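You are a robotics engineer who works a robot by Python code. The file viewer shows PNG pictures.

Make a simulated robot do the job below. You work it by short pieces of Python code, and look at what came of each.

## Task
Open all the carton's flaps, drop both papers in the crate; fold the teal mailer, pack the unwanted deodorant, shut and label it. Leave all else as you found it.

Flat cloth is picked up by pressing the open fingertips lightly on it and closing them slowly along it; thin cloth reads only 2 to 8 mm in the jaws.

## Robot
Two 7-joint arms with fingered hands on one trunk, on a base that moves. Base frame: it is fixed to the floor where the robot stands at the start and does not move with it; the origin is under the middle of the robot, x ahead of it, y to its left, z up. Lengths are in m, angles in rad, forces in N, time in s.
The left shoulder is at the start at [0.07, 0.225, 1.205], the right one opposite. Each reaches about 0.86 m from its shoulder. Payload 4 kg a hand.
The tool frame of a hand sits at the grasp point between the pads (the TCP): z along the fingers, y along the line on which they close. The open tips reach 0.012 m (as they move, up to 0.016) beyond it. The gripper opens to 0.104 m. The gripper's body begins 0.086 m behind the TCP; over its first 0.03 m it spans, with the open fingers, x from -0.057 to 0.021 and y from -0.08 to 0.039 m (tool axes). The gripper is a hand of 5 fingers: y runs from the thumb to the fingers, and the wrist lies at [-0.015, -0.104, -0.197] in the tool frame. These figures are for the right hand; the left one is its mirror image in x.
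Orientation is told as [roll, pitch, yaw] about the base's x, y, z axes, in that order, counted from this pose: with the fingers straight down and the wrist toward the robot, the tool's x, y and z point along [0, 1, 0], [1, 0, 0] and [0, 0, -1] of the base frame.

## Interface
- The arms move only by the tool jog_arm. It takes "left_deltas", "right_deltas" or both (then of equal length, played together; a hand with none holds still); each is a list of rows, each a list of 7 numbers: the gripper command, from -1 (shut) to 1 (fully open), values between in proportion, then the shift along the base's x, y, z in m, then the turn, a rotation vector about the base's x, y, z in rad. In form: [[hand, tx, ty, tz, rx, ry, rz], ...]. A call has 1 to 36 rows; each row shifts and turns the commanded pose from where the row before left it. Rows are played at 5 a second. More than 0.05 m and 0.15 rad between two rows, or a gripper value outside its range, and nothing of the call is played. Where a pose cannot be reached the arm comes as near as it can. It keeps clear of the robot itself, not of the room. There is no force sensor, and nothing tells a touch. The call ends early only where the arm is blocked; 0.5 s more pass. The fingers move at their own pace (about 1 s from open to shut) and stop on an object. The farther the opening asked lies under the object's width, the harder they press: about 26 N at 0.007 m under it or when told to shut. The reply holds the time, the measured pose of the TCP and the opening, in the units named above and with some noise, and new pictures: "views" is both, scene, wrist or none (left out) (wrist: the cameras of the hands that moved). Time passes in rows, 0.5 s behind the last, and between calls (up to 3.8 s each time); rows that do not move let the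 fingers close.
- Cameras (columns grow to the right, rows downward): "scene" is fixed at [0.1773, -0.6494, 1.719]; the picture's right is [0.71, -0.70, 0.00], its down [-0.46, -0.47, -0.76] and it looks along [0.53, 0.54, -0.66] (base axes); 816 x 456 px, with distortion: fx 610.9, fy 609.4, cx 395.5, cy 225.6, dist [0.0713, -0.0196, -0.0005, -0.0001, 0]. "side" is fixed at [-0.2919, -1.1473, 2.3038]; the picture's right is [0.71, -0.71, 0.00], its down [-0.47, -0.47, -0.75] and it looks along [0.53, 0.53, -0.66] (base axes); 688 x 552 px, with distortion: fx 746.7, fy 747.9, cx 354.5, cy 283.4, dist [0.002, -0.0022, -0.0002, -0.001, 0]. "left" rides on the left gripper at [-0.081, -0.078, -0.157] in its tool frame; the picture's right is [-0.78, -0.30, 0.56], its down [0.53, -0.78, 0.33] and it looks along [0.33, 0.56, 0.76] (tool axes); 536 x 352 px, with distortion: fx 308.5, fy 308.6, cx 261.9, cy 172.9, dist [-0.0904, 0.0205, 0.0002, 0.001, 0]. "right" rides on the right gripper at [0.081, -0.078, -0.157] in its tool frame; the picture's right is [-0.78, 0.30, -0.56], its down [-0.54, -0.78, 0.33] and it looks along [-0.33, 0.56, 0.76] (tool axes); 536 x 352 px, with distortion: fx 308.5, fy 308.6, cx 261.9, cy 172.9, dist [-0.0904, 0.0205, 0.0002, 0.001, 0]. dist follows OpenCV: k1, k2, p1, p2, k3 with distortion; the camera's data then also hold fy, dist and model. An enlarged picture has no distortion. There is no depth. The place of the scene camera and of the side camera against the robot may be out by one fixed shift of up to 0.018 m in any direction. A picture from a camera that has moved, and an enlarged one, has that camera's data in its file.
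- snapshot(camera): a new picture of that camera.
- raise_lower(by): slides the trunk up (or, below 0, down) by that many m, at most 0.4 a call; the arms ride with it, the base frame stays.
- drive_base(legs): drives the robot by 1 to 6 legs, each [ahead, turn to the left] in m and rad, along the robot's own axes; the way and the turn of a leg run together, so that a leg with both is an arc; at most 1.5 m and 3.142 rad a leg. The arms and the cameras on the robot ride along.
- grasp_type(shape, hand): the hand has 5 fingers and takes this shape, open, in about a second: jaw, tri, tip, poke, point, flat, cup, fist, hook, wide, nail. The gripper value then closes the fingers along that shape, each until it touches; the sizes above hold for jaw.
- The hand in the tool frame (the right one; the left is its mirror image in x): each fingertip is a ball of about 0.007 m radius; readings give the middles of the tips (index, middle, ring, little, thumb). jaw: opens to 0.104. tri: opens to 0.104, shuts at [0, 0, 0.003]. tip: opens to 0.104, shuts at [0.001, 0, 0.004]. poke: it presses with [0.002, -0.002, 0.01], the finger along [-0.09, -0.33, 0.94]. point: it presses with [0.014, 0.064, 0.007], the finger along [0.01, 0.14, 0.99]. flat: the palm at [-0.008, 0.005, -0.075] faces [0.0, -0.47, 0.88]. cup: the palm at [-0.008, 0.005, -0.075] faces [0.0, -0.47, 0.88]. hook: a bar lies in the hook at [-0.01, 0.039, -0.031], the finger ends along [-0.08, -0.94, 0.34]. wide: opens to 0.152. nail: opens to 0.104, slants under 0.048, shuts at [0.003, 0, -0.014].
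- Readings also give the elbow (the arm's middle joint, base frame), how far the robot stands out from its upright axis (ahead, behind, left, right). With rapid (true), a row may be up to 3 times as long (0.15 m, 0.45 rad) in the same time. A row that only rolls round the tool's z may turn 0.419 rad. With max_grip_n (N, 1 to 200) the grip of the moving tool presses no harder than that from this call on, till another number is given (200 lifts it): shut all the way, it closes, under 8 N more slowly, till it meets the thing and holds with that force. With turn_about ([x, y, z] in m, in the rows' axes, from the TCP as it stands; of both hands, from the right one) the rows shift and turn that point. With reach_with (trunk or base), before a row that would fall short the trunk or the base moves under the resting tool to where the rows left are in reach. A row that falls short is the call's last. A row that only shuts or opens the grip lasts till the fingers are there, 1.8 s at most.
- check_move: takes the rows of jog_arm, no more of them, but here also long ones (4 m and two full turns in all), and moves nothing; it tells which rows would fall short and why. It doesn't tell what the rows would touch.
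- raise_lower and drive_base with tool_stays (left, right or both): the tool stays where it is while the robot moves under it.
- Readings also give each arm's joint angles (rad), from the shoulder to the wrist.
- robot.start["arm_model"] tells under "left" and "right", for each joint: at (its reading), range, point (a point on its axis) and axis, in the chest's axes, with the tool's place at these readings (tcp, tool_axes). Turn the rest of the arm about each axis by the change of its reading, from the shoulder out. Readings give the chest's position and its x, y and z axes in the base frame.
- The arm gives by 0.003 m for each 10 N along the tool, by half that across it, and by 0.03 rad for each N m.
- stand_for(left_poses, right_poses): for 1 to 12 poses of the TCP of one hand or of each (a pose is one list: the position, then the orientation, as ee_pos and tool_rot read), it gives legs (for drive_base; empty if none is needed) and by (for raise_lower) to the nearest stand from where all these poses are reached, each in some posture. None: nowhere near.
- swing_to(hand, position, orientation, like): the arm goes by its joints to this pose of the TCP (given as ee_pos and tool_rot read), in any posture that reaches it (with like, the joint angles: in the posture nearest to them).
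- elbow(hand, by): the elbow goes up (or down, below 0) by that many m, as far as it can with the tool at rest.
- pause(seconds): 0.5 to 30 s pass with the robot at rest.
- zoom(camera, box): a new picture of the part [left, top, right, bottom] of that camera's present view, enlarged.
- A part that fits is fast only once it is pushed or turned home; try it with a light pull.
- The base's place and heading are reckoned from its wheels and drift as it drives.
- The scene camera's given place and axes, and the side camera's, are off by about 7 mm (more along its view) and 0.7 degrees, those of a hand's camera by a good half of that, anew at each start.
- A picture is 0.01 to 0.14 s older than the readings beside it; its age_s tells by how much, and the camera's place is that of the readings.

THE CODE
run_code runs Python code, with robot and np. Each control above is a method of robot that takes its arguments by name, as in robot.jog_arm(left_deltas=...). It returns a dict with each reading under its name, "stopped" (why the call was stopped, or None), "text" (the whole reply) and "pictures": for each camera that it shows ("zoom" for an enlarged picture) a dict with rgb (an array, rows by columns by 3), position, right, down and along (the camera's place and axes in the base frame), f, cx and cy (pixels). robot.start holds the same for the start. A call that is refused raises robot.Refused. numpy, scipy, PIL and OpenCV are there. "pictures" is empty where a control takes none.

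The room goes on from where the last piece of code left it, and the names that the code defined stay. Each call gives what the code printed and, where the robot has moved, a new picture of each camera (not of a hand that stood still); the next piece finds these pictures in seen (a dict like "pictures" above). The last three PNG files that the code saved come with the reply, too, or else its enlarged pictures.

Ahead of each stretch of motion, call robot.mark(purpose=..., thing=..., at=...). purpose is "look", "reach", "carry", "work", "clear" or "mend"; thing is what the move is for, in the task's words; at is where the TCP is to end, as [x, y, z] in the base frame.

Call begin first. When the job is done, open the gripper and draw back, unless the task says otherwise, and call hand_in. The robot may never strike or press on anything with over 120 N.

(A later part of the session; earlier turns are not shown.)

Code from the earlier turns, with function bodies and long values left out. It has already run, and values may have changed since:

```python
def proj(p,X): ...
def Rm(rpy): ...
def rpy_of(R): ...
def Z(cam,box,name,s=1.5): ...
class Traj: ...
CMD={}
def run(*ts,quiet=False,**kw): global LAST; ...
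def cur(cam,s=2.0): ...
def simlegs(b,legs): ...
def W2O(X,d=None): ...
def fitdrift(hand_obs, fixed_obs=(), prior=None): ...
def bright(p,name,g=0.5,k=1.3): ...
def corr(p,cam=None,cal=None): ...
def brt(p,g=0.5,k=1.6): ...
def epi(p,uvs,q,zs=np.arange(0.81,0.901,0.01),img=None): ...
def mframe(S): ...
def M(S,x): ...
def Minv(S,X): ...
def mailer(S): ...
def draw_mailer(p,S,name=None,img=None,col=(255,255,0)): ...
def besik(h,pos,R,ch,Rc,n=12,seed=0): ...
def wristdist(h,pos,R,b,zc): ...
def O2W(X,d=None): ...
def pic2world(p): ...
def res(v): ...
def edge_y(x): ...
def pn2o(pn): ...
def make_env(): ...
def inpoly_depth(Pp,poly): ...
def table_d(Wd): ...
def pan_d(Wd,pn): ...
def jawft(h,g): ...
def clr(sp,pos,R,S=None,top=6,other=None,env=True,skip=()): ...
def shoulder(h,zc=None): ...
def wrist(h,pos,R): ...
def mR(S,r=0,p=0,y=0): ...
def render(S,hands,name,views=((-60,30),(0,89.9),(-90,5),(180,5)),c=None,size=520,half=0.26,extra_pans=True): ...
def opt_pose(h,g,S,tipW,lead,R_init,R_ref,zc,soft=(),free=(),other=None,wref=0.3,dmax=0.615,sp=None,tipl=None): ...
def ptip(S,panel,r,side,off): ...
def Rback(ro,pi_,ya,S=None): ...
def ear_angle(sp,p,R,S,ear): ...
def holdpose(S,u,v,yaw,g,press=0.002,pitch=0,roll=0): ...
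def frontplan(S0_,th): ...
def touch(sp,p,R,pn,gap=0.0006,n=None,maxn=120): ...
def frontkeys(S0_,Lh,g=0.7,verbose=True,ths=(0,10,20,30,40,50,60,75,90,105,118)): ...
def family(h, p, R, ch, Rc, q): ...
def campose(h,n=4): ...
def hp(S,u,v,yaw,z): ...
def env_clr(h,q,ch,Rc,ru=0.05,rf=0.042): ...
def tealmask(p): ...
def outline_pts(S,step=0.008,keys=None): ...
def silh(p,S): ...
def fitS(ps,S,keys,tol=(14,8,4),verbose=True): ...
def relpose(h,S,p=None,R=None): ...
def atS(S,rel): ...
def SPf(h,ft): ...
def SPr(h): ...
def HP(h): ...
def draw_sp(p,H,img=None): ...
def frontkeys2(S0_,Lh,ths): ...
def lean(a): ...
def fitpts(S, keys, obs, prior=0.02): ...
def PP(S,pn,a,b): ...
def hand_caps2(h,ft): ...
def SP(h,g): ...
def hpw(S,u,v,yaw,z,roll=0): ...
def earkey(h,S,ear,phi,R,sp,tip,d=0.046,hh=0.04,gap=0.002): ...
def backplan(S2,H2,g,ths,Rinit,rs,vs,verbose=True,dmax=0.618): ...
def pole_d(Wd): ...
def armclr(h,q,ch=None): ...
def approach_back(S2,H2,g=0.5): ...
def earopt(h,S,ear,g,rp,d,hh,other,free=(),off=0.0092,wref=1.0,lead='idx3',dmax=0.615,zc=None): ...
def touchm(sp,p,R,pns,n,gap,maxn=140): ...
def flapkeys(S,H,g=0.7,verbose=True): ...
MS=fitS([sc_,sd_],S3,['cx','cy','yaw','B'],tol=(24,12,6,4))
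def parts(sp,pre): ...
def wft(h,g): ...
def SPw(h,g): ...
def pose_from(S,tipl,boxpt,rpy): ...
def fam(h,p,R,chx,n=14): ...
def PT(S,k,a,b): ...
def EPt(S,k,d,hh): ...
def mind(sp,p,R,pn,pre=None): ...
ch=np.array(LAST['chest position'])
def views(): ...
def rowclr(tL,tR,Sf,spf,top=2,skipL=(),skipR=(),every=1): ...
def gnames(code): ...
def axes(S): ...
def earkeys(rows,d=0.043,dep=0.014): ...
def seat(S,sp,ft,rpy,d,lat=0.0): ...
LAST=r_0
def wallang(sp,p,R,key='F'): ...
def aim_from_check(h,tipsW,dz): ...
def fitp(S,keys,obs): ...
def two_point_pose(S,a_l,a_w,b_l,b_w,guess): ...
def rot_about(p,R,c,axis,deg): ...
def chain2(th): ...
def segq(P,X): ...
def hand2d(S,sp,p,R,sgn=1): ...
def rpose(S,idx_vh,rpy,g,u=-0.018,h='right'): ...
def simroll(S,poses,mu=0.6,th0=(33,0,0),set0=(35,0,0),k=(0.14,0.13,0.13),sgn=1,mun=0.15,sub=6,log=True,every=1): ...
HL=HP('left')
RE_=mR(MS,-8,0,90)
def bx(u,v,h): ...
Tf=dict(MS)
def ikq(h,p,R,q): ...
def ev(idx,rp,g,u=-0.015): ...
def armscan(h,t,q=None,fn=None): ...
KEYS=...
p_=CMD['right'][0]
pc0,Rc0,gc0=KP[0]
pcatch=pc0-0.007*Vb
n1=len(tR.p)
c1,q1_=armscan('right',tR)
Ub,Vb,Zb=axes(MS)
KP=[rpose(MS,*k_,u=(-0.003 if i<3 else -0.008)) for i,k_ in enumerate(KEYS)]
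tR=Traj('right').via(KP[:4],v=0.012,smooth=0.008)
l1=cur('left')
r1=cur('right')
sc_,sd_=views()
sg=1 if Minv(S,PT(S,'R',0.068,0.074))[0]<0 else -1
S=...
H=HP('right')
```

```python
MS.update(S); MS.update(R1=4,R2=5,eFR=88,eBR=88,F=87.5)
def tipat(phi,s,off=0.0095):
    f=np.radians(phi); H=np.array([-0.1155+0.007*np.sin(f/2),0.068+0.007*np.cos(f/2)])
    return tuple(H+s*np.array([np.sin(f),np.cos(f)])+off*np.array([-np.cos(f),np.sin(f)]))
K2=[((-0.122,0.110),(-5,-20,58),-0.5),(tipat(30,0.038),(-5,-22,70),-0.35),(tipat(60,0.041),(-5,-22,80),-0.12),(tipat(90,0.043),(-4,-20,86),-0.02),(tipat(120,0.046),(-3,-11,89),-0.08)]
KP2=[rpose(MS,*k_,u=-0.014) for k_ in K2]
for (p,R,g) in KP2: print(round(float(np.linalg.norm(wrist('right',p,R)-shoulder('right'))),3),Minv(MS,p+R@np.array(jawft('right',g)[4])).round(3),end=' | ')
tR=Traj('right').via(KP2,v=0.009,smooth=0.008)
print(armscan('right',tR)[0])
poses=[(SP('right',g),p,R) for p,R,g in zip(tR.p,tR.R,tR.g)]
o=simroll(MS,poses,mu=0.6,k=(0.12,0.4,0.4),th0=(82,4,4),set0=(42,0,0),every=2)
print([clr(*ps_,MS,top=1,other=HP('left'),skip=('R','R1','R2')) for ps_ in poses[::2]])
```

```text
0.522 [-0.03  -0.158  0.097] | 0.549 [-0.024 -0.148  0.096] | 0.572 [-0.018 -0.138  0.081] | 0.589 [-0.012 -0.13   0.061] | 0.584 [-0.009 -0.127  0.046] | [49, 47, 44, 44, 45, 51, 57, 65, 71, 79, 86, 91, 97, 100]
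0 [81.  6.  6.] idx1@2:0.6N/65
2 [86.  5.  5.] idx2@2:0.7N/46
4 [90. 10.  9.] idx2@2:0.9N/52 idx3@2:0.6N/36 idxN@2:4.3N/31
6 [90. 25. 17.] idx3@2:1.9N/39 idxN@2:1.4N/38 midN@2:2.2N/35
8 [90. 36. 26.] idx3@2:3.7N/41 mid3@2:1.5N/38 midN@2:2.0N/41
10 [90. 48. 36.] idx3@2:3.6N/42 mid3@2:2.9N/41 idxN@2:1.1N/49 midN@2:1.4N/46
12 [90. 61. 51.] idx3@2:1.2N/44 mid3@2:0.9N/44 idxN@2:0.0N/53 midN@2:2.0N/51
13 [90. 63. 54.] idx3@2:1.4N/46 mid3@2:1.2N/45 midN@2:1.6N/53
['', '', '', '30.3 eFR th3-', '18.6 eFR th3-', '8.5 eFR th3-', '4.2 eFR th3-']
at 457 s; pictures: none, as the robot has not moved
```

```python
tL=Traj('left').by(-0.0035*Ub,n=3)
robot.mark(purpose='work',thing='right side wall of the mailer',at=[float(x) for x in tR.p[-1]])
run(tL,tR)
l1=cur('left'); r1=cur('right'); sc_,sd_=views()
S=dict(MS); S.update(R=90,R1=60,R2=55,eFR=90,eBR=90)
S=fitS([sc_,sd_,l1],S,['cx','cy','yaw','B','lid'],tol=(10,6,4))
for h_ in ('left','right'):
    H=HP(h_); print([Minv(S,H[1]+H[2]@f).round(4).tolist() for f in np.array(LAST[h_+'_fingertips'])])
draw_mailer(sc_,S,'a.png');draw_mailer(r1,S,'r.png'); draw_mailer(l1,S,'l.png')
```

```text
TEXT: ["left joints allow a turn about the tool's z of: [1.571, 0.0]", "right joints allow a turn about the tool's z of: [5.236, -1.396]"]
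t 460.2 stopped None chest [0.3441, 0.0576, 1.301] base [0.3462, 0.0576, -0.084]
  left wide pos [0.8057, -0.1119, 0.7995] rpy [ 0.1 -6.6  8.9] gap 0.1451 err mm [-1.1 -1.1  4.6] deg [ 0.3 -1.  -0.3]
    q [0.707, -0.178, -1.557, 1.127, -0.042, -1.47, 1.742] elbow [0.635, 0.1826, 1.0569]
  right jaw pos [0.8017, -0.3092, 0.8095] rpy [ -3.2 -11.2  85.3] gap 0.0481 err mm [-1.8 -0.   3.6] deg [ 0.2 -0.2 -0.1]
    q [0.431, 0.672, -0.382, 0.99, 1.628, -1.442, -1.855] elbow [0.5096, -0.3824, 1.0709]
{'cx': 0.8182, 'cy': -0.213, 'yaw': -3.5322, 'B': 84.5585, 'lid': -0.2238} inliers 227 of 445
[[0.0495, 0.11, 0.0622], [0.0593, 0.128, 0.0712], [0.0497, 0.1433, 0.0695], [0.036, 0.1565, 0.0844], [-0.0966, 0.0841, 0.0503]]
[[-0.0162, -0.0651, 0.06], [0.0014, -0.0664, 0.0617], [0.0182, -0.0669, 0.0661], [0.0329, -0.068, 0.0783], [-0.0102, -0.1284, 0.0493]]
at 460 s; pictures: scene, right, left, side, a.png, r.png, l.png
```

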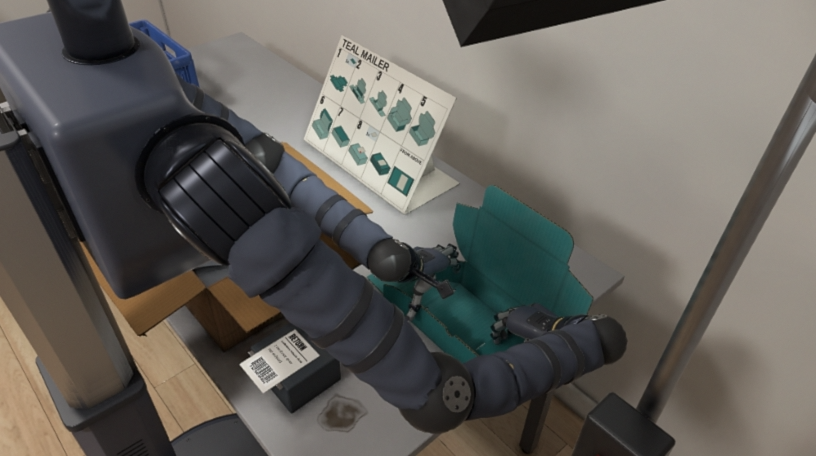

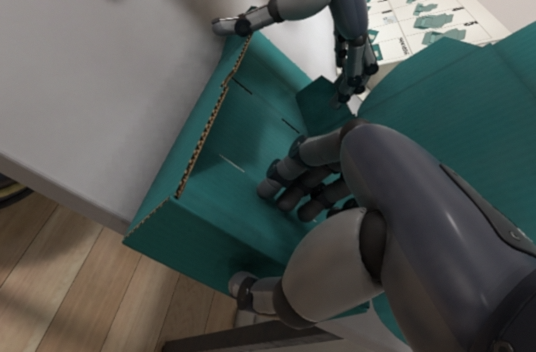

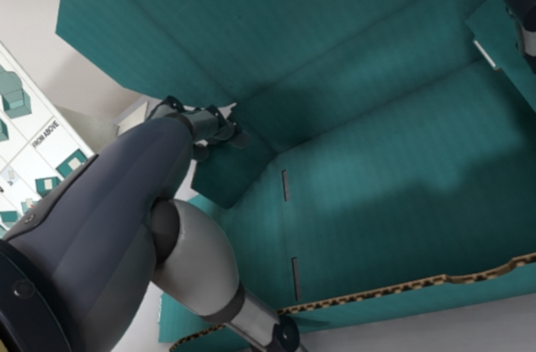

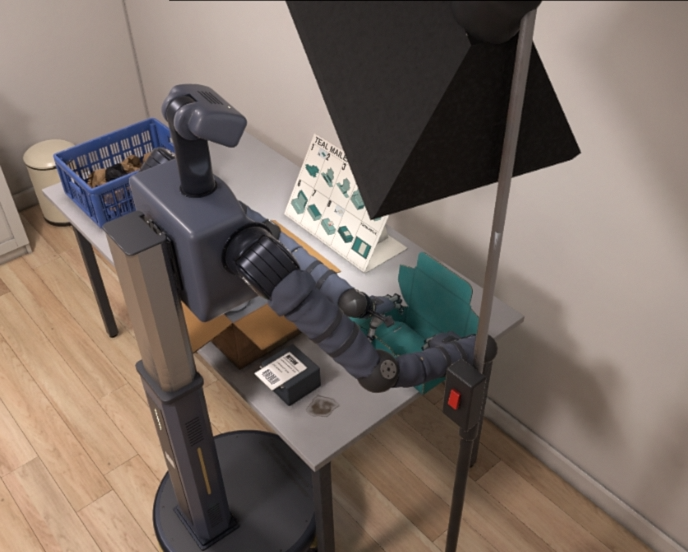

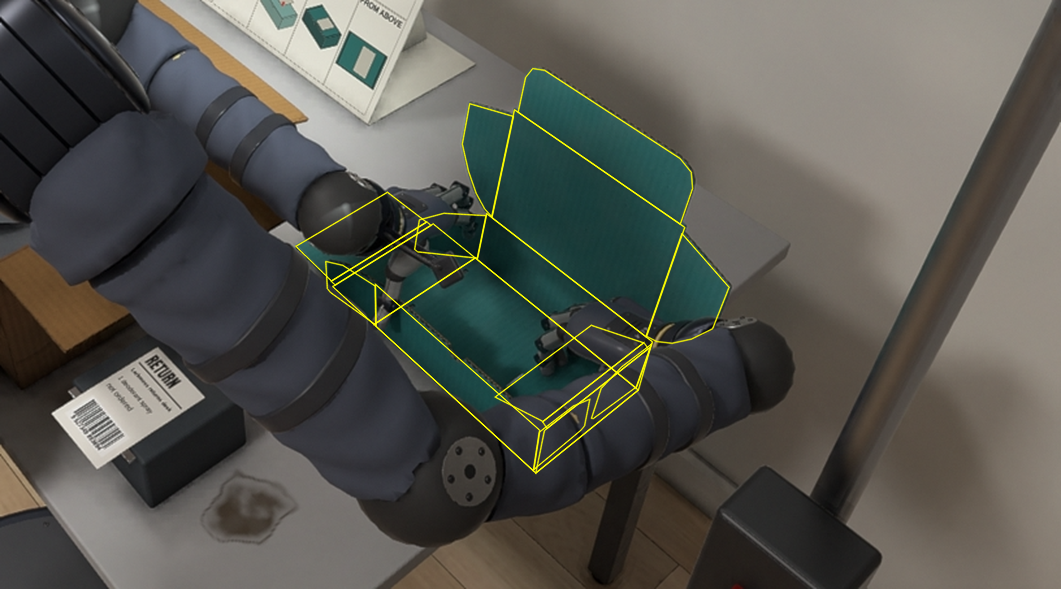

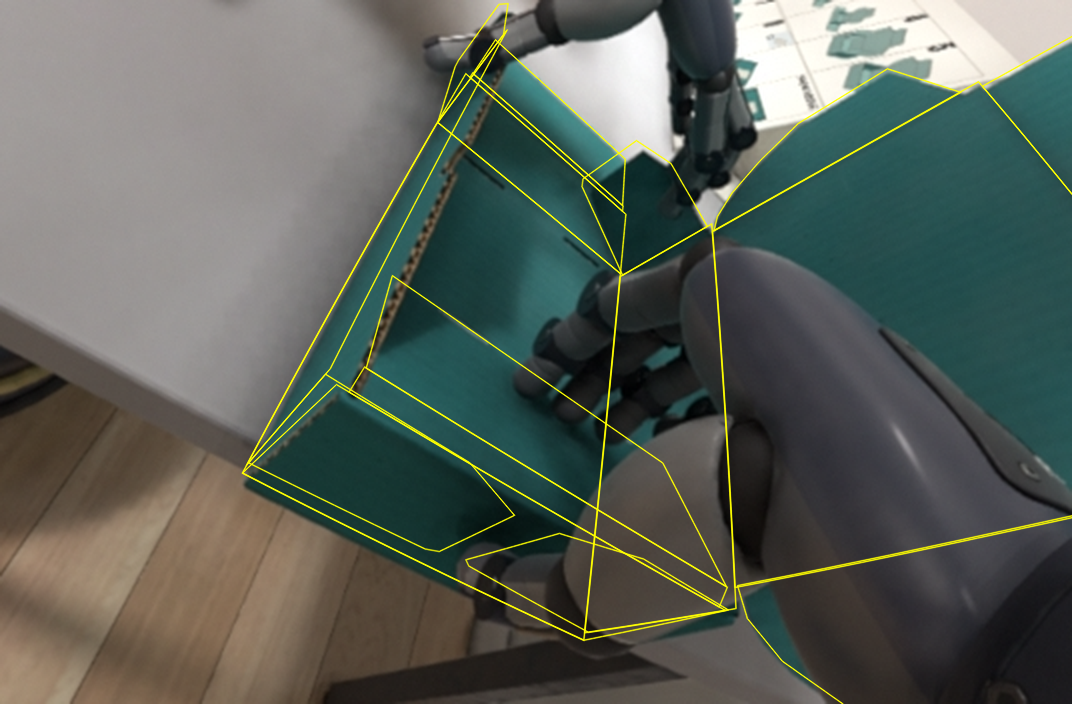

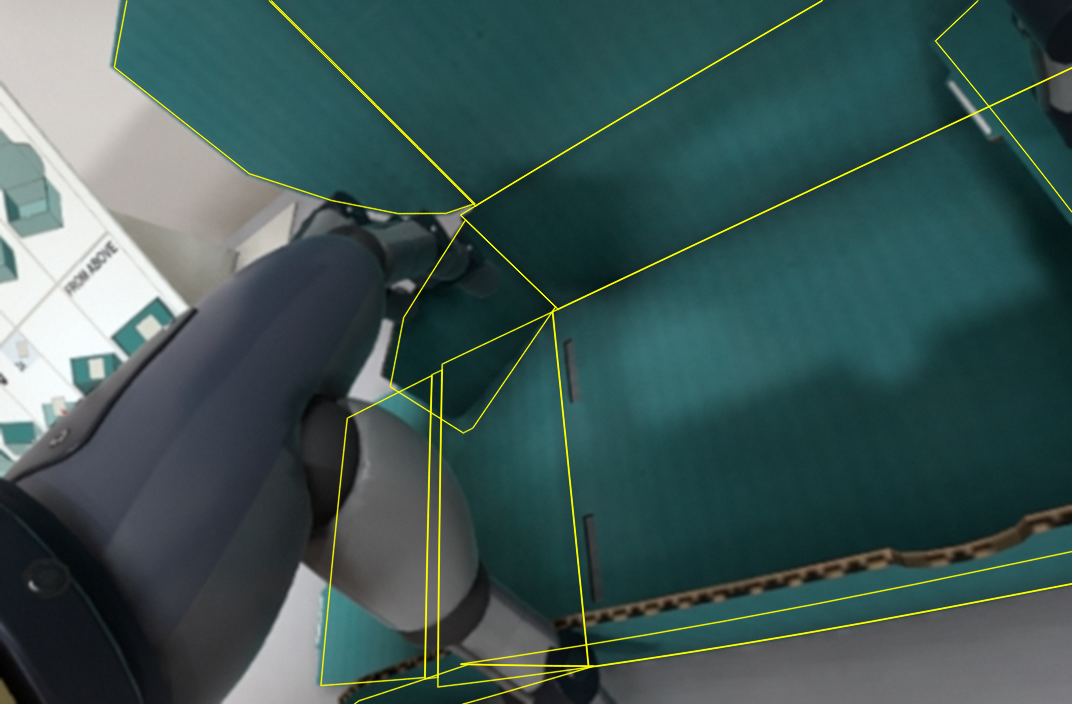

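```python
MS.update(S); MS.update(F=92); Ub,Vb,Zb=axes(MS)
def rpose2(S,idx_vh,th_vh,roll=-2,yaw=90,u=-0.014,h='right'):
    d=np.array(idx_vh)-np.array(th_vh); span=np.linalg.norm(d); gap=span-0.015; g=gap/0.052-1
    pit=-np.degrees(np.arctan2(d[1],abs(d[0])))-np.degrees(np.arctan2(0.001,span))
    return rpose(S,idx_vh,(roll,pit,yaw),g,u=u,h=h)
K3=[(tipat(135,0.046),(-0.1255,0.041)),(tipat(150,0.044),(-0.1245,0.036)),(tipat(165,0.042),(-0.1245,0.031)),((-0.100,0.028),(-0.1245,0.029))]
KP3=[rpose2(MS,a,b) for a,b in K3]
print([(round(g,2),np.degrees(rpy_of(R)).round(0).tolist()) for p,R,g in KP3])
tR=Traj('right').via(KP3,v=0.005,smooth=0.003).hold(1,g=-1.0).hold(1)
print(len(tR.p),np.round(tR.g,2),clr(SP('right',-0.8),tR.p[-1],tR.R[-1],MS,top=3,skip=('R','R1','R2','eFR','eBR')))
robot.mark(purpose='work',thing='right side wall of the mailer, tabs into their slots',at=[float(x) for x in tR.p[-1]])
run(tR,max_grip_n=26)
l1=cur('left'); r1=cur('right'); sc_,sd_=views()
S=dict(MS); S.update(R=90,R1=90,R2=90)
S=fitS([sc_,sd_,l1],S,['cx','cy','yaw','B','lid'],tol=(10,6,4))
for h_ in ('left','right'):
    H=HP(h_); print([Minv(S,H[1]+H[2]@f).round(4).tolist() for f in np.array(LAST[h_+'_fingertips'])])
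draw_mailer(r1,S,'r.png'); Z('left',[400,0,536,110],'b.png',1.3); Z('side',[380,330,480,420],'c.png',1.0)
```

```text
[(np.float64(-0.21), [-2.0, -5.0, 86.0]), (np.float64(-0.4), [-2.0, -2.0, 86.0]), (np.float64(-0.6), [-2.0, -1.0, 86.0]), (np.float64(-0.82), [-2.0, 0.0, 86.0])]
11 [-0.08 -0.12 -0.18 -0.27 -0.38 -0.49 -0.6  -0.75 -0.82 -1.   -1.  ] 17.2 base idxN+ | 17.3 base midN+ | 19.5 table idxN+
TEXT: ["right joints allow a turn about the tool's z of: [2.967, -1.571]"]
t 463.0 stopped None chest [0.3433, 0.0569, 1.3015] base [0.3462, 0.0576, -0.084]
  right jaw pos [0.8024, -0.3282, 0.7849] rpy [-1.9  0.1 86.2] gap 0.0187 err mm [-0.8 -4.2  1.5] deg [-0.1  0.1 -0.2]
    q [0.457, 0.674, -0.468, 1.012, 1.466, -1.375, -1.785] elbow [0.5094, -0.3826, 1.075]
{'cx': 0.82, 'cy': -0.2125, 'yaw': -3.5998, 'B': 85.4813, 'lid': -0.7158} inliers 220 of 443
[[0.0481, 0.1095, 0.0619], [0.0577, 0.1276, 0.0709], [0.0482, 0.143, 0.0692], [0.0344, 0.156, 0.0841], [-0.0981, 0.0834, 0.05]]
[[-0.0146, -0.1033, 0.0302], [0.0005, -0.1031, 0.0317], [0.0178, -0.0997, 0.0351], [0.0326, -0.101, 0.0466], [-0.0098, -0.1238, 0.0335]]
at 463 s; pictures: scene, right, side, r.png, b.png, c.png
```

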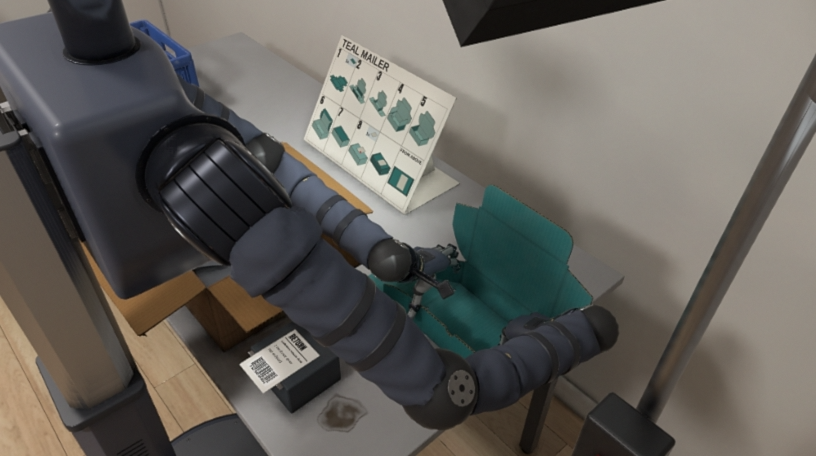

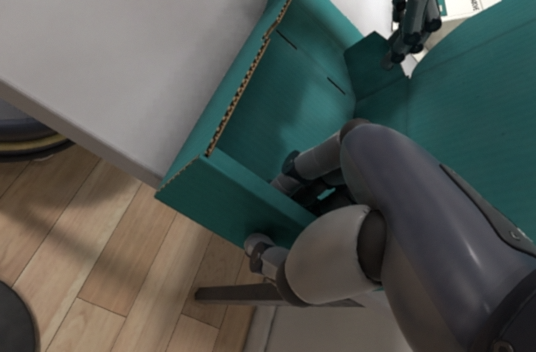

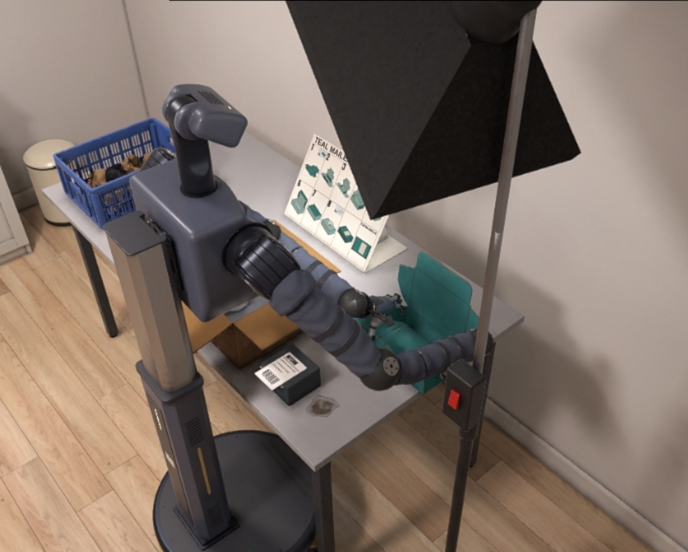

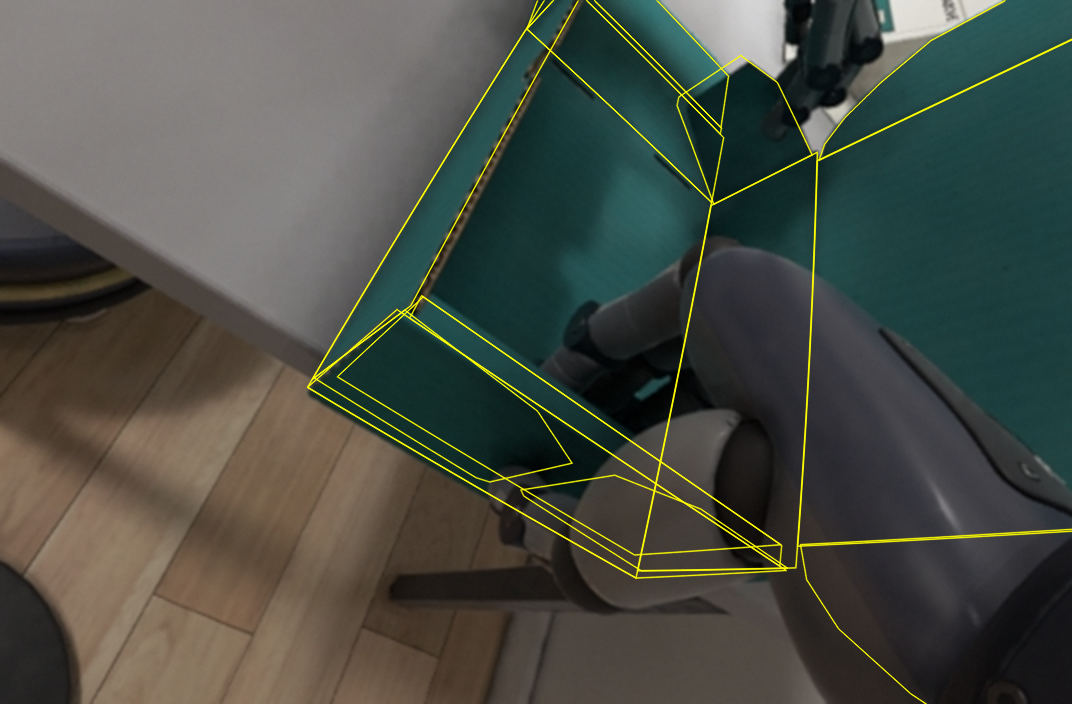

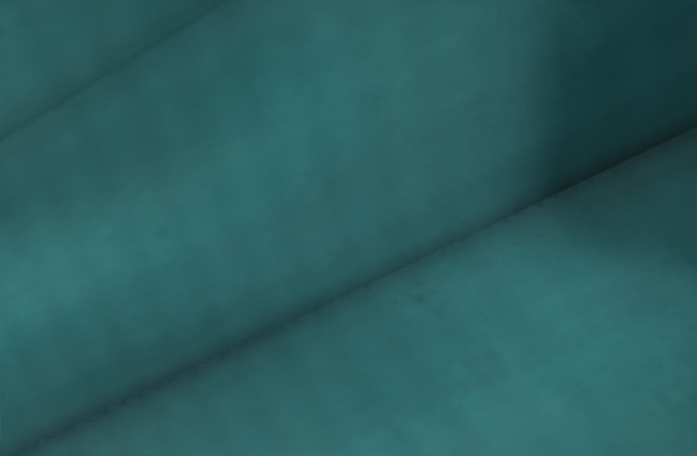

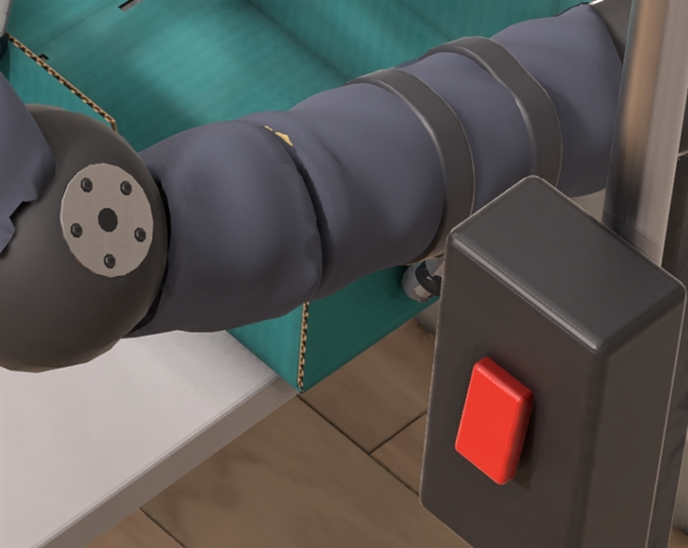

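```python
print(LAST['text'][LAST['text'].find('right_ee_pos'):][:700])
a_=Z('right',[160,120,260,190],None,1.3); bright(a_,'a.png',0.6,1.3)
b_=Z('scene',[470,310,600,410],'b.png',1.2)
c_=Z('side',[405,355,445,395],'c.png',1.0)
```

```text
right_ee_pos: [0.8024, -0.3282, 0.7849]
right_tool_rot: [-0.033, 0.002, 1.505]
right_finger_gap: 0.0187
right_shape: jaw
right_fingertips: [[0.0045, 0.0133, 0.0032], [-0.0107, 0.0135, 0.0022], [-0.028, 0.017, -0.0006], [-0.0432, 0.0157, -0.0116], [-0.0005, -0.0072, 0.0001]]
right_joint angles: [0.457, 0.674, -0.468, 1.012, 1.466, -1.375, -1.785]
right_elbow: [0.5094, -0.3826, 1.075]
right joints allow a turn about the tool's z of: [2.967, -1.571]
trunk travel left (down, up): [-0.796, 0.144]
robot x, y, heading: [0.3462, 0.0576, -0.084]
stands out: [0.563, 0.27, 0.308, 0.506]
chest position: [0.3433, 0.0569, 1.3015]
chest axes: [[0.9964, -0.0845, 0.0014], [0.0845, 0.9964, 0.0004], [-0.0014,
at 463 s; pictures: a.png, b.png, c.png
```

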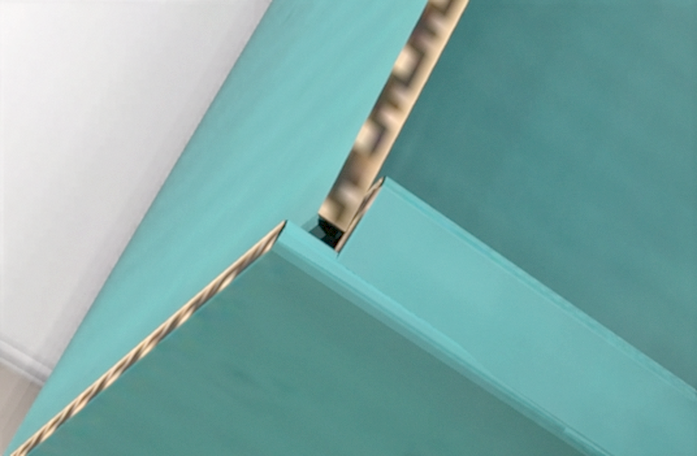

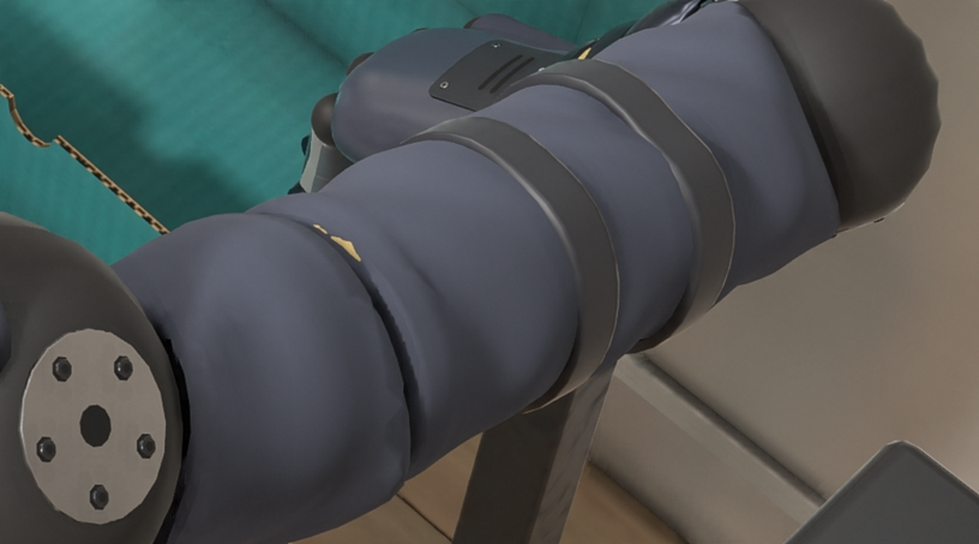

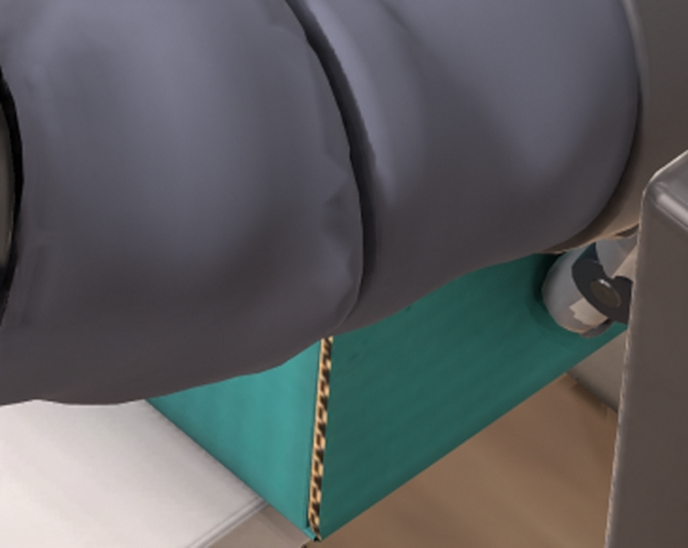

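```python
P0=M(S,np.array([-0.0705,-0.1155,0.0695]))
def pj(p,X): return np.array(proj(p,X)).ravel()[:2]
dv=(pj(a_,P0+0.001*Vb)-pj(a_,P0)); dz=(pj(a_,P0+0.001*Zb)-pj(a_,P0)); du=(pj(a_,P0+0.001*Ub)-pj(a_,P0))
print(pj(a_,P0),dv,dz,du)
print('rim edge (dv,dz mm)',np.linalg.solve(np.c_[dv,dz],[45,-75]))
print('front wall edge',np.linalg.solve(np.c_[dv,dz],[123,-232]), 'side edge',np.linalg.solve(np.c_[dv,dz],[268,-233]))
```

```text
[324.2075 244.9148] [  5.6286 -10.671 ] [ 6.2399 -4.9826] [11.7277  7.9016]
rim edge (dv,dz mm) [6.3251 1.5062]
front wall edge [21.66    0.1738] side edge [ 3.0765 40.1741]
at 463 s; pictures: none, as the robot has not moved
```

```python
MS.update(S); Ub,Vb,Zb=axes(MS)
pq,Rq=CMD['right'][0].copy(),CMD['right'][1].copy()
pq=pq-0.002*Vb
Rq2=mR(MS,-2,10,90)
tR=Traj('right').to(pq-0.002*Zb+0.001*Vb,Rq2,-1.0,n=3).hold(1)
robot.mark(purpose='work',thing='right side wall of the mailer, tabs pressed home',at=[float(x) for x in tR.p[-1]])
run(tR,quiet=True); print(LAST['right_fingertips'],LAST['right_finger_gap'],np.array(LAST['right_ee_pos'])-CMD['right'][0])
a_=Z('right',[130,110,260,200],None,1.3); bright(a_,'a.png',0.6,1.3)
tR=Traj('right').hold(1,g=-0.5).to(pq+0.014*Vb+0.004*Zb,mR(MS,-2,8,90),0.1,n=3)
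print(clr(SP('right',0.1),tR.p[-1],tR.R[-1],MS,top=3))
run(tR); print(LAST['right_fingertips'])
r1=cur('right'); draw_mailer(r1,MS,'r.png'); Z('side',[380,330,480,420],'c.png',1.0)
```

```text
TEXT: ["right joints allow a turn about the tool's z of: [2.618, -1.92]"]
[[0.0044, 0.0107, 0.0034], [-0.0104, 0.0122, 0.0033], [-0.0265, 0.0124, -0.0008], [-0.0431, 0.0102, -0.0118], [0.001, -0.008, 0.0011]] 0.0108 [-0.002  -0.      0.0022]
8.9 R th2- | 8.9 R1 th2- | 12.9 R th3-
TEXT: ["right joints allow a turn about the tool's z of: [2.443, -1.92]"]
t 466.3 stopped None chest [0.3434, 0.0574, 1.3015] base [0.3462, 0.0576, -0.084]
  right jaw pos [0.8022, -0.3138, 0.7894] rpy [-1.8  8.1 86.3] gap 0.057 err mm [-1.7 -1.8  2. ] deg [-0.1  0.2 -0.1]
    q [0.438, 0.693, -0.529, 1.18, 1.332, -1.326, -1.604] elbow [0.5038, -0.3856, 1.0715]
[[0.0059, 0.0356, 0.0041], [-0.0118, 0.0369, 0.0034], [-0.0276, 0.0371, -0.0001], [-0.0431, 0.0381, -0.012], [0.0003, -0.0357, 0.0029]]
at 466 s; pictures: scene, right, side, a.png, r.png, c.png
```

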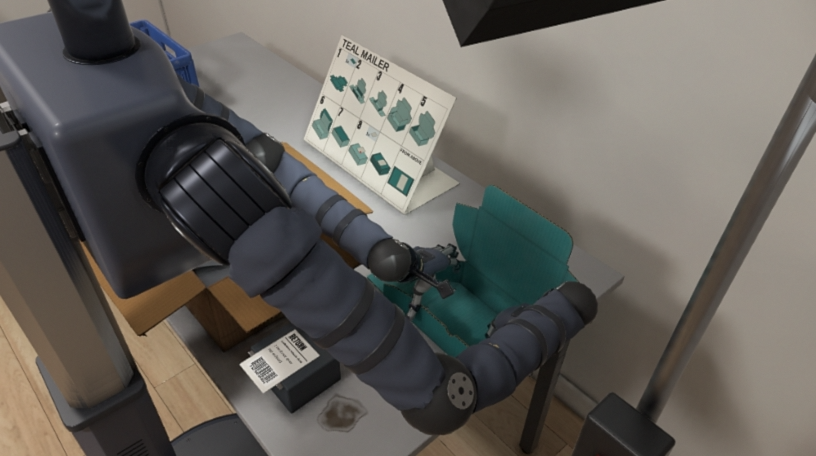

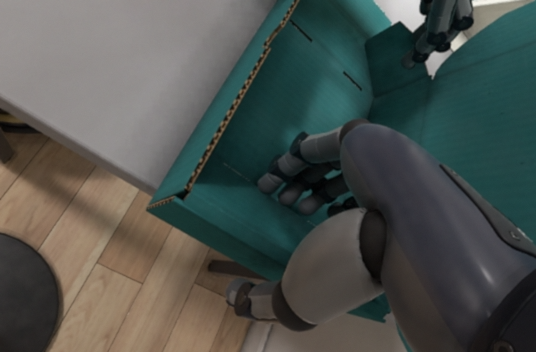

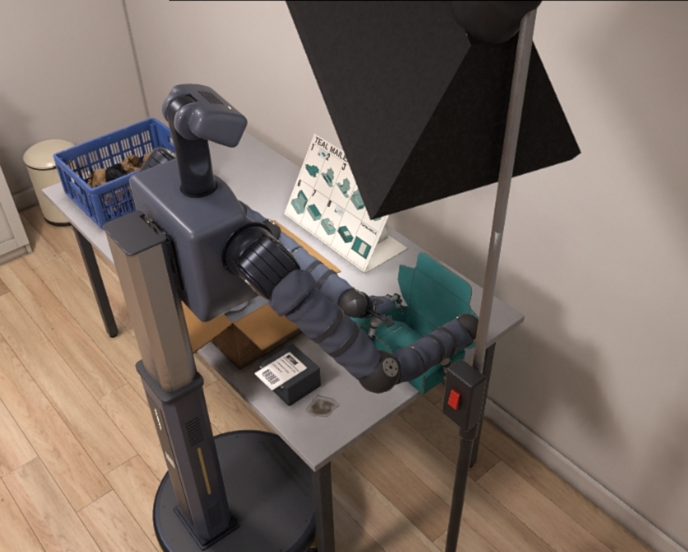

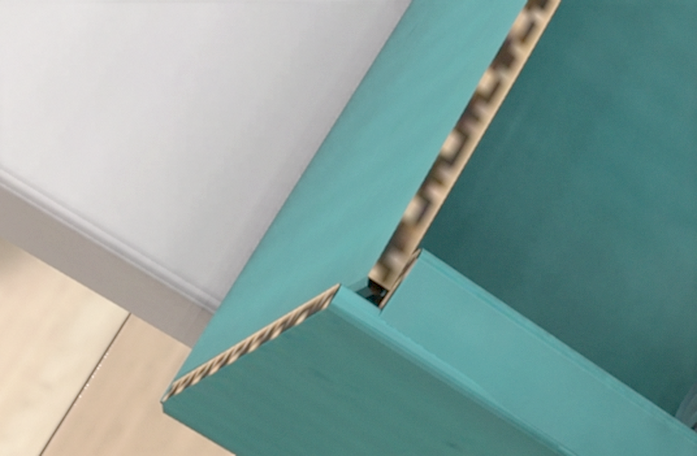

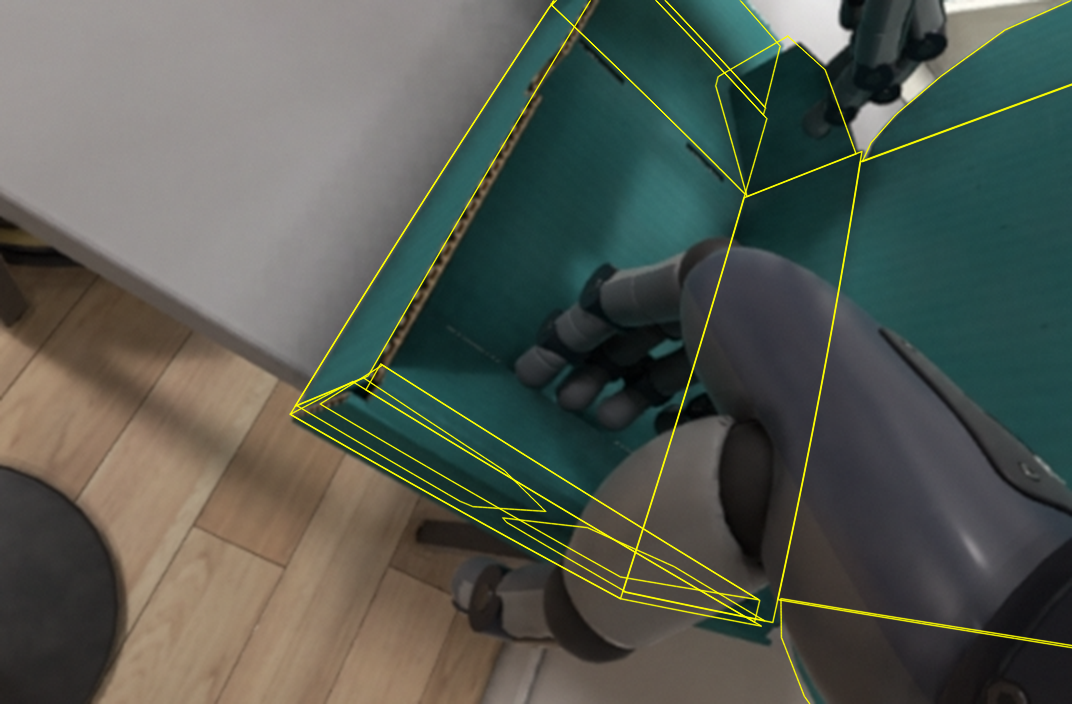

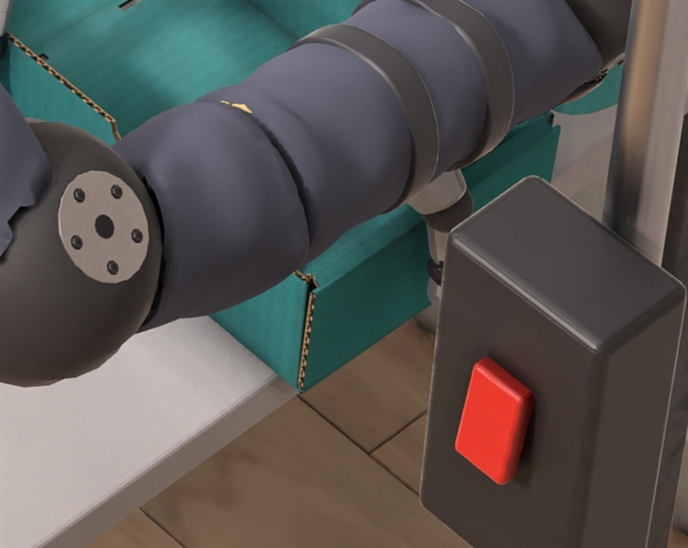

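```python
b_=Z('right',[200,140,330,240],None,1.3); bright(b_,'b.png',0.6,1.3)
Z('side',[330,295,375,335],'c.png',1.0)
Sc_=dict(MS); Sc_.update(R=90,R1=90,R2=90,eFR=90,eBR=90)
ftc=np.array([[0.0055,0.011,0.0038],[-0.0105,0.012,0.0035],[-0.027,0.0125,-0.0005],[-0.043,0.012,-0.012],[0.0005,-0.011,0.002]]); spc=SPf('right',ftc)
def palm_gap(p,R):
    # palm plane from the robot's own figures, met by the rim's inner top edge
    n_=np.array([0,-0.47,0.88]); o_=np.array([-0.008,0.005,-0.075]); out=[]
    for u in np.arange(-0.07,0.07,0.002):
        l=R.T@(M(MS,np.array([u,-0.107,0.0695]))-p)
        if -0.05<l[0]<0.015: out.append(((l-o_)@n_,u))
    return min(out)
for lean in (30,38,45):
    for h_ in (0.03,0.024,0.018):
        R=mR(MS,-lean,3,90); p=bx(0.022,-0.1125,h_)
        print(lean,h_,np.round(palm_gap(p,R),4),clr(spc,p,R,Sc_,top=4,skip=('R','R2','eFR','eBR'),other=HP('left')))
    q=ikq('right',p,R,np.array(LAST['right_joint angles'])); print(q.round(2),armclr('right',q,ch))
```

```text
30 0.03 [ 0.0189 -0.018 ] 3.8 R1 lit3+ | 7.2 R1 th1- | 8.6 R1 lit2- | 10.0 R1 th2+
30 0.024 [ 0.0136 -0.02  ] 4.3 R1 th1- | 6.4 base idxN+ | 7.4 R1 lit3+ | 8.1 R1 lit2+
30 0.018 [ 0.0074 -0.024 ] 0.4 base idxN+ | 2.4 R1 th1- | 2.7 table idxN+ | 3.4 base idx3+
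[ 0.21  0.69 -0.34  1.21  1.52 -0.95 -2.12] (110, 189)
38 0.03 [ 0.0121 -0.028 ] 2.2 R1 lit3+ | 4.5 R1 th1- | 9.7 R1 lit2- | 11.3 R1 th2+
38 0.024 [ 0.0059 -0.032 ] 2.7 R1 th1- | 5.2 R1 lit3+ | 6.4 base idxN+ | 6.5 R1 palm-
38 0.018 [-0.0003 -0.036 ] 0.4 base idxN+ | 1.1 R1 palm- | 2.4 R1 th1- | 2.7 table idxN+
[ 0.12  0.68 -0.28  1.25  1.59 -0.85 -2.29] (115, 177)
45 0.03 [ 0.0047 -0.038 ] 2.0 R1 lit3- | 3.0 R1 th1- | 4.5 R1 palm- | 10.6 R1 lit2-
45 0.024 [-0.0026 -0.044 ] -0.9 R1 palm- | 2.7 R1 th1- | 3.6 R1 lit3+ | 6.7 base idxN+
45 0.018 [-0.0099 -0.05  ] -6.0 R1 palm- | 0.7 base idxN+ | 2.4 R1 th1- | 2.9 base idx3+
[ 0.06  0.65 -0.22  1.26  1.68 -0.79 -2.47] (121, 164)
at 466 s; pictures: b.png, c.png
```

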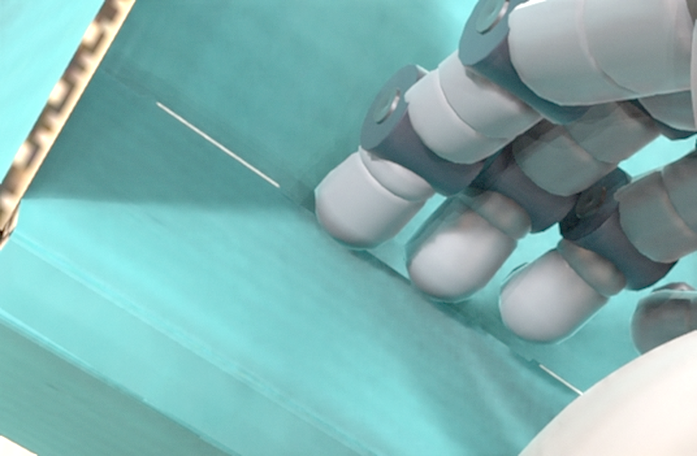

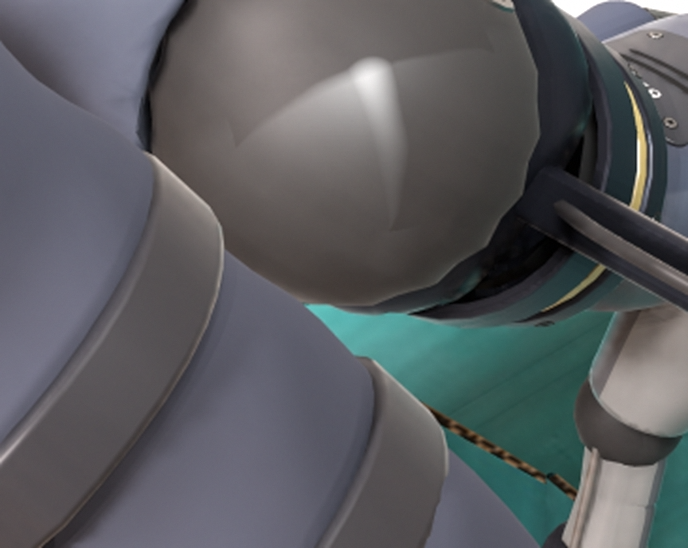

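```python
def wallang2(S,uv,pic,a=0.069):
    best=[]
    for phi in np.arange(100,175,1.0):
        T=dict(S); T.update(R1=phi/2,R2=phi/2)
        pts_=np.array([pj(pic,PT(T,'R2',a,b)) for b in np.linspace(-0.068,0.068,137)])
        d=np.linalg.norm(pts_-uv,axis=1); best.append((d.min(),phi,np.linspace(-0.068,0.068,137)[d.argmin()]))
    return min(best)
T=dict(MS); T.update(R=87)
for uv in ((158,103),(278,185),(540,365)): print(np.round(wallang2(T,np.array(uv),b_),3))
H=HP('right'); print([Minv(MS,H[1]+H[2]@f).round(4).tolist() for f in np.array(LAST['right_fingertips'])])
def rpose3(S,idx_uvh,th_v,lean,pit,yaw=90,h='right'):
    best=None
    for g in np.arange(-1,1,0.005):
        R=mR(S,-lean if h=='right' else lean,pit,yaw); ft=np.array(jawft(h,g)); p=M(S,np.array(idx_uvh))-R@ft[0]
        e=abs(Minv(S,p+R@ft[4])[1]-th_v)
        if best is None or e<best[0]: best=(e,p,R,g)
    return best[1:]
K4=[((-0.010,-0.0665,0.046),-0.134,8,2),((0.014,-0.068,0.047),-0.130,26,-2),((0.018,-0.0765,0.038),-0.126,38,0),((0.017,-0.087,0.031),-0.125,44,2),((0.016,-0.0975,0.026),-0.1245,46,2)]
KP4=[rpose3(MS,*k_) for k_ in K4]
for (p,R,g),ph in zip(KP4,(128,129,146,162,176)):
    T=dict(Sc_); T.update(R1=ph/2,R2=ph/2)
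    print(round(g,2),Minv(MS,p).round(3),np.round(palm_gap(p,R),4),clr(SP('right',g),p,R,T,top=6,skip=('eFR','eBR'),other=HP('left')))
```

```text
[  3.487 142.     -0.047]
[  3.427 142.     -0.024]
[  3.039 142.      0.033]
[[-0.0171, -0.0676, 0.0288], [0.0006, -0.0662, 0.0299], [0.0163, -0.0654, 0.0338], [0.0314, -0.0627, 0.0459], [-0.0116, -0.138, 0.0403]]
0.01 [-0.005 -0.1    0.051] [ 0.0545 -0.022 ] -1.5 R2 idx3- | -0.1 R2 idxN- | 0.0 R2 mid3- | 0.4 R2 midN- | 5.7 R2 ring3- | 5.9 R2 ringN-
-0.1 [ 0.018 -0.099  0.052] [ 0.0486 -0.006 ] -0.7 R2 idx3- | 1.0 R2 idxN- | 4.6 R2 mid3- | 5.3 R2 midN- | 5.9 R th3- | 8.7 R th2-
-0.33 [ 0.02  -0.101  0.045] [ 0.0331 -0.018 ] 1.0 R2 idx3- | 2.2 R th3- | 5.0 R2 idxN- | 5.8 R th2- | 6.7 R th1- | 6.7 R1 th1-
-0.55 [ 0.019 -0.105  0.039] [ 0.0203 -0.03  ] 0.9 R2 idx3- | 1.1 R th3- | 2.8 R th1- | 2.8 R1 th1- | 4.9 R2 mid3- | 5.2 R th2-
-0.76 [ 0.017 -0.11   0.033] [ 0.009 -0.04 ] 0.2 R2 idx3- | 0.7 R th3- | 1.4 R2 mid3- | 2.7 R th1- | 2.7 R1 th1- | 3.9 R2 ring3-
at 466 s; pictures: none, as the robot has not moved
```

```python
pE_,RE2,gE2=KP4[-1]
tR=Traj('right').via(KP4,v=0.011,w=0.13,smooth=0.006).to(pE_-0.009*Zb-0.001*Vb,RE2,-0.8,n=3)
tL=Traj('left').by(-0.004*Zb,n=2)
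print(len(tR.p),armscan('right',tR)[0])
robot.mark(purpose='mend',thing='right side wall of the mailer, tabs into their slots',at=[float(x) for x in tR.p[-1]])
run(tL,tR,max_grip_n=14)
for h_ in ('left','right'):
    H=HP(h_); print([Minv(MS,H[1]+H[2]@f).round(4).tolist() for f in np.array(LAST[h_+'_fingertips'])])
print(Minv(MS,np.array(LAST['right_ee_pos'])),palm_gap(np.array(LAST['right_ee_pos']),Rm(LAST['right_tool_rot'])))
r1=cur('right'); sc_,sd_=views(); draw_mailer(r1,Sc_,'r.png'); Z('scene',[450,290,600,410],'a.png',1.2); draw_mailer(sd_,Sc_,'b.png')
```

```text
13 [117, 113, 106, 103, 102, 103, 108, 114, 121, 121, 121, 121, 121]
TEXT: ["left joints allow a turn about the tool's z of: [1.571, 0.0]", "right joints allow a turn about the tool's z of: [2.094, -4.014]"]
t 469.2 stopped None chest [0.3433, 0.058, 1.3017] base [0.3462, 0.0576, -0.084]
  left wide pos [0.8074, -0.1128, 0.7969] rpy [ 0.2 -7.   9. ] gap 0.1456 err mm [ 0.6 -2.   6. ] deg [ 0.4 -1.4 -0.2]
    q [0.705, -0.182, -1.559, 1.117, -0.049, -1.464, 1.745] elbow [0.6347, 0.1787, 1.0587]
  right jaw pos [0.8278, -0.3263, 0.7777] rpy [-46.    1.9  86.1] gap 0.0231 err mm [-2.5 -1.6  1.9] deg [ 0.1  0.  -0.3]
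    q [0.017, 0.637, -0.157, 1.293, 1.667, -0.822, -2.475] elbow [0.4022, -0.3709, 1.0327]
[[0.0493, 0.1088, 0.06], [0.0587, 0.1289, 0.0699], [0.0513, 0.1429, 0.0682], [0.0354, 0.1552, 0.0823], [-0.0975, 0.0821, 0.0483]]
[[0.0141, -0.0975, 0.0206], [0.0247, -0.0967, 0.0317], [0.0331, -0.0964, 0.0447], [0.0359, -0.0949, 0.0653], [0.0149, -0.1239, 0.0261]]
[ 0.015  -0.1131  0.0264] (np.float64(-0.0012657605435720696), np.float64(-0.04999999999999999))
at 469 s; pictures: scene, right, side, r.png, a.png, b.png
```

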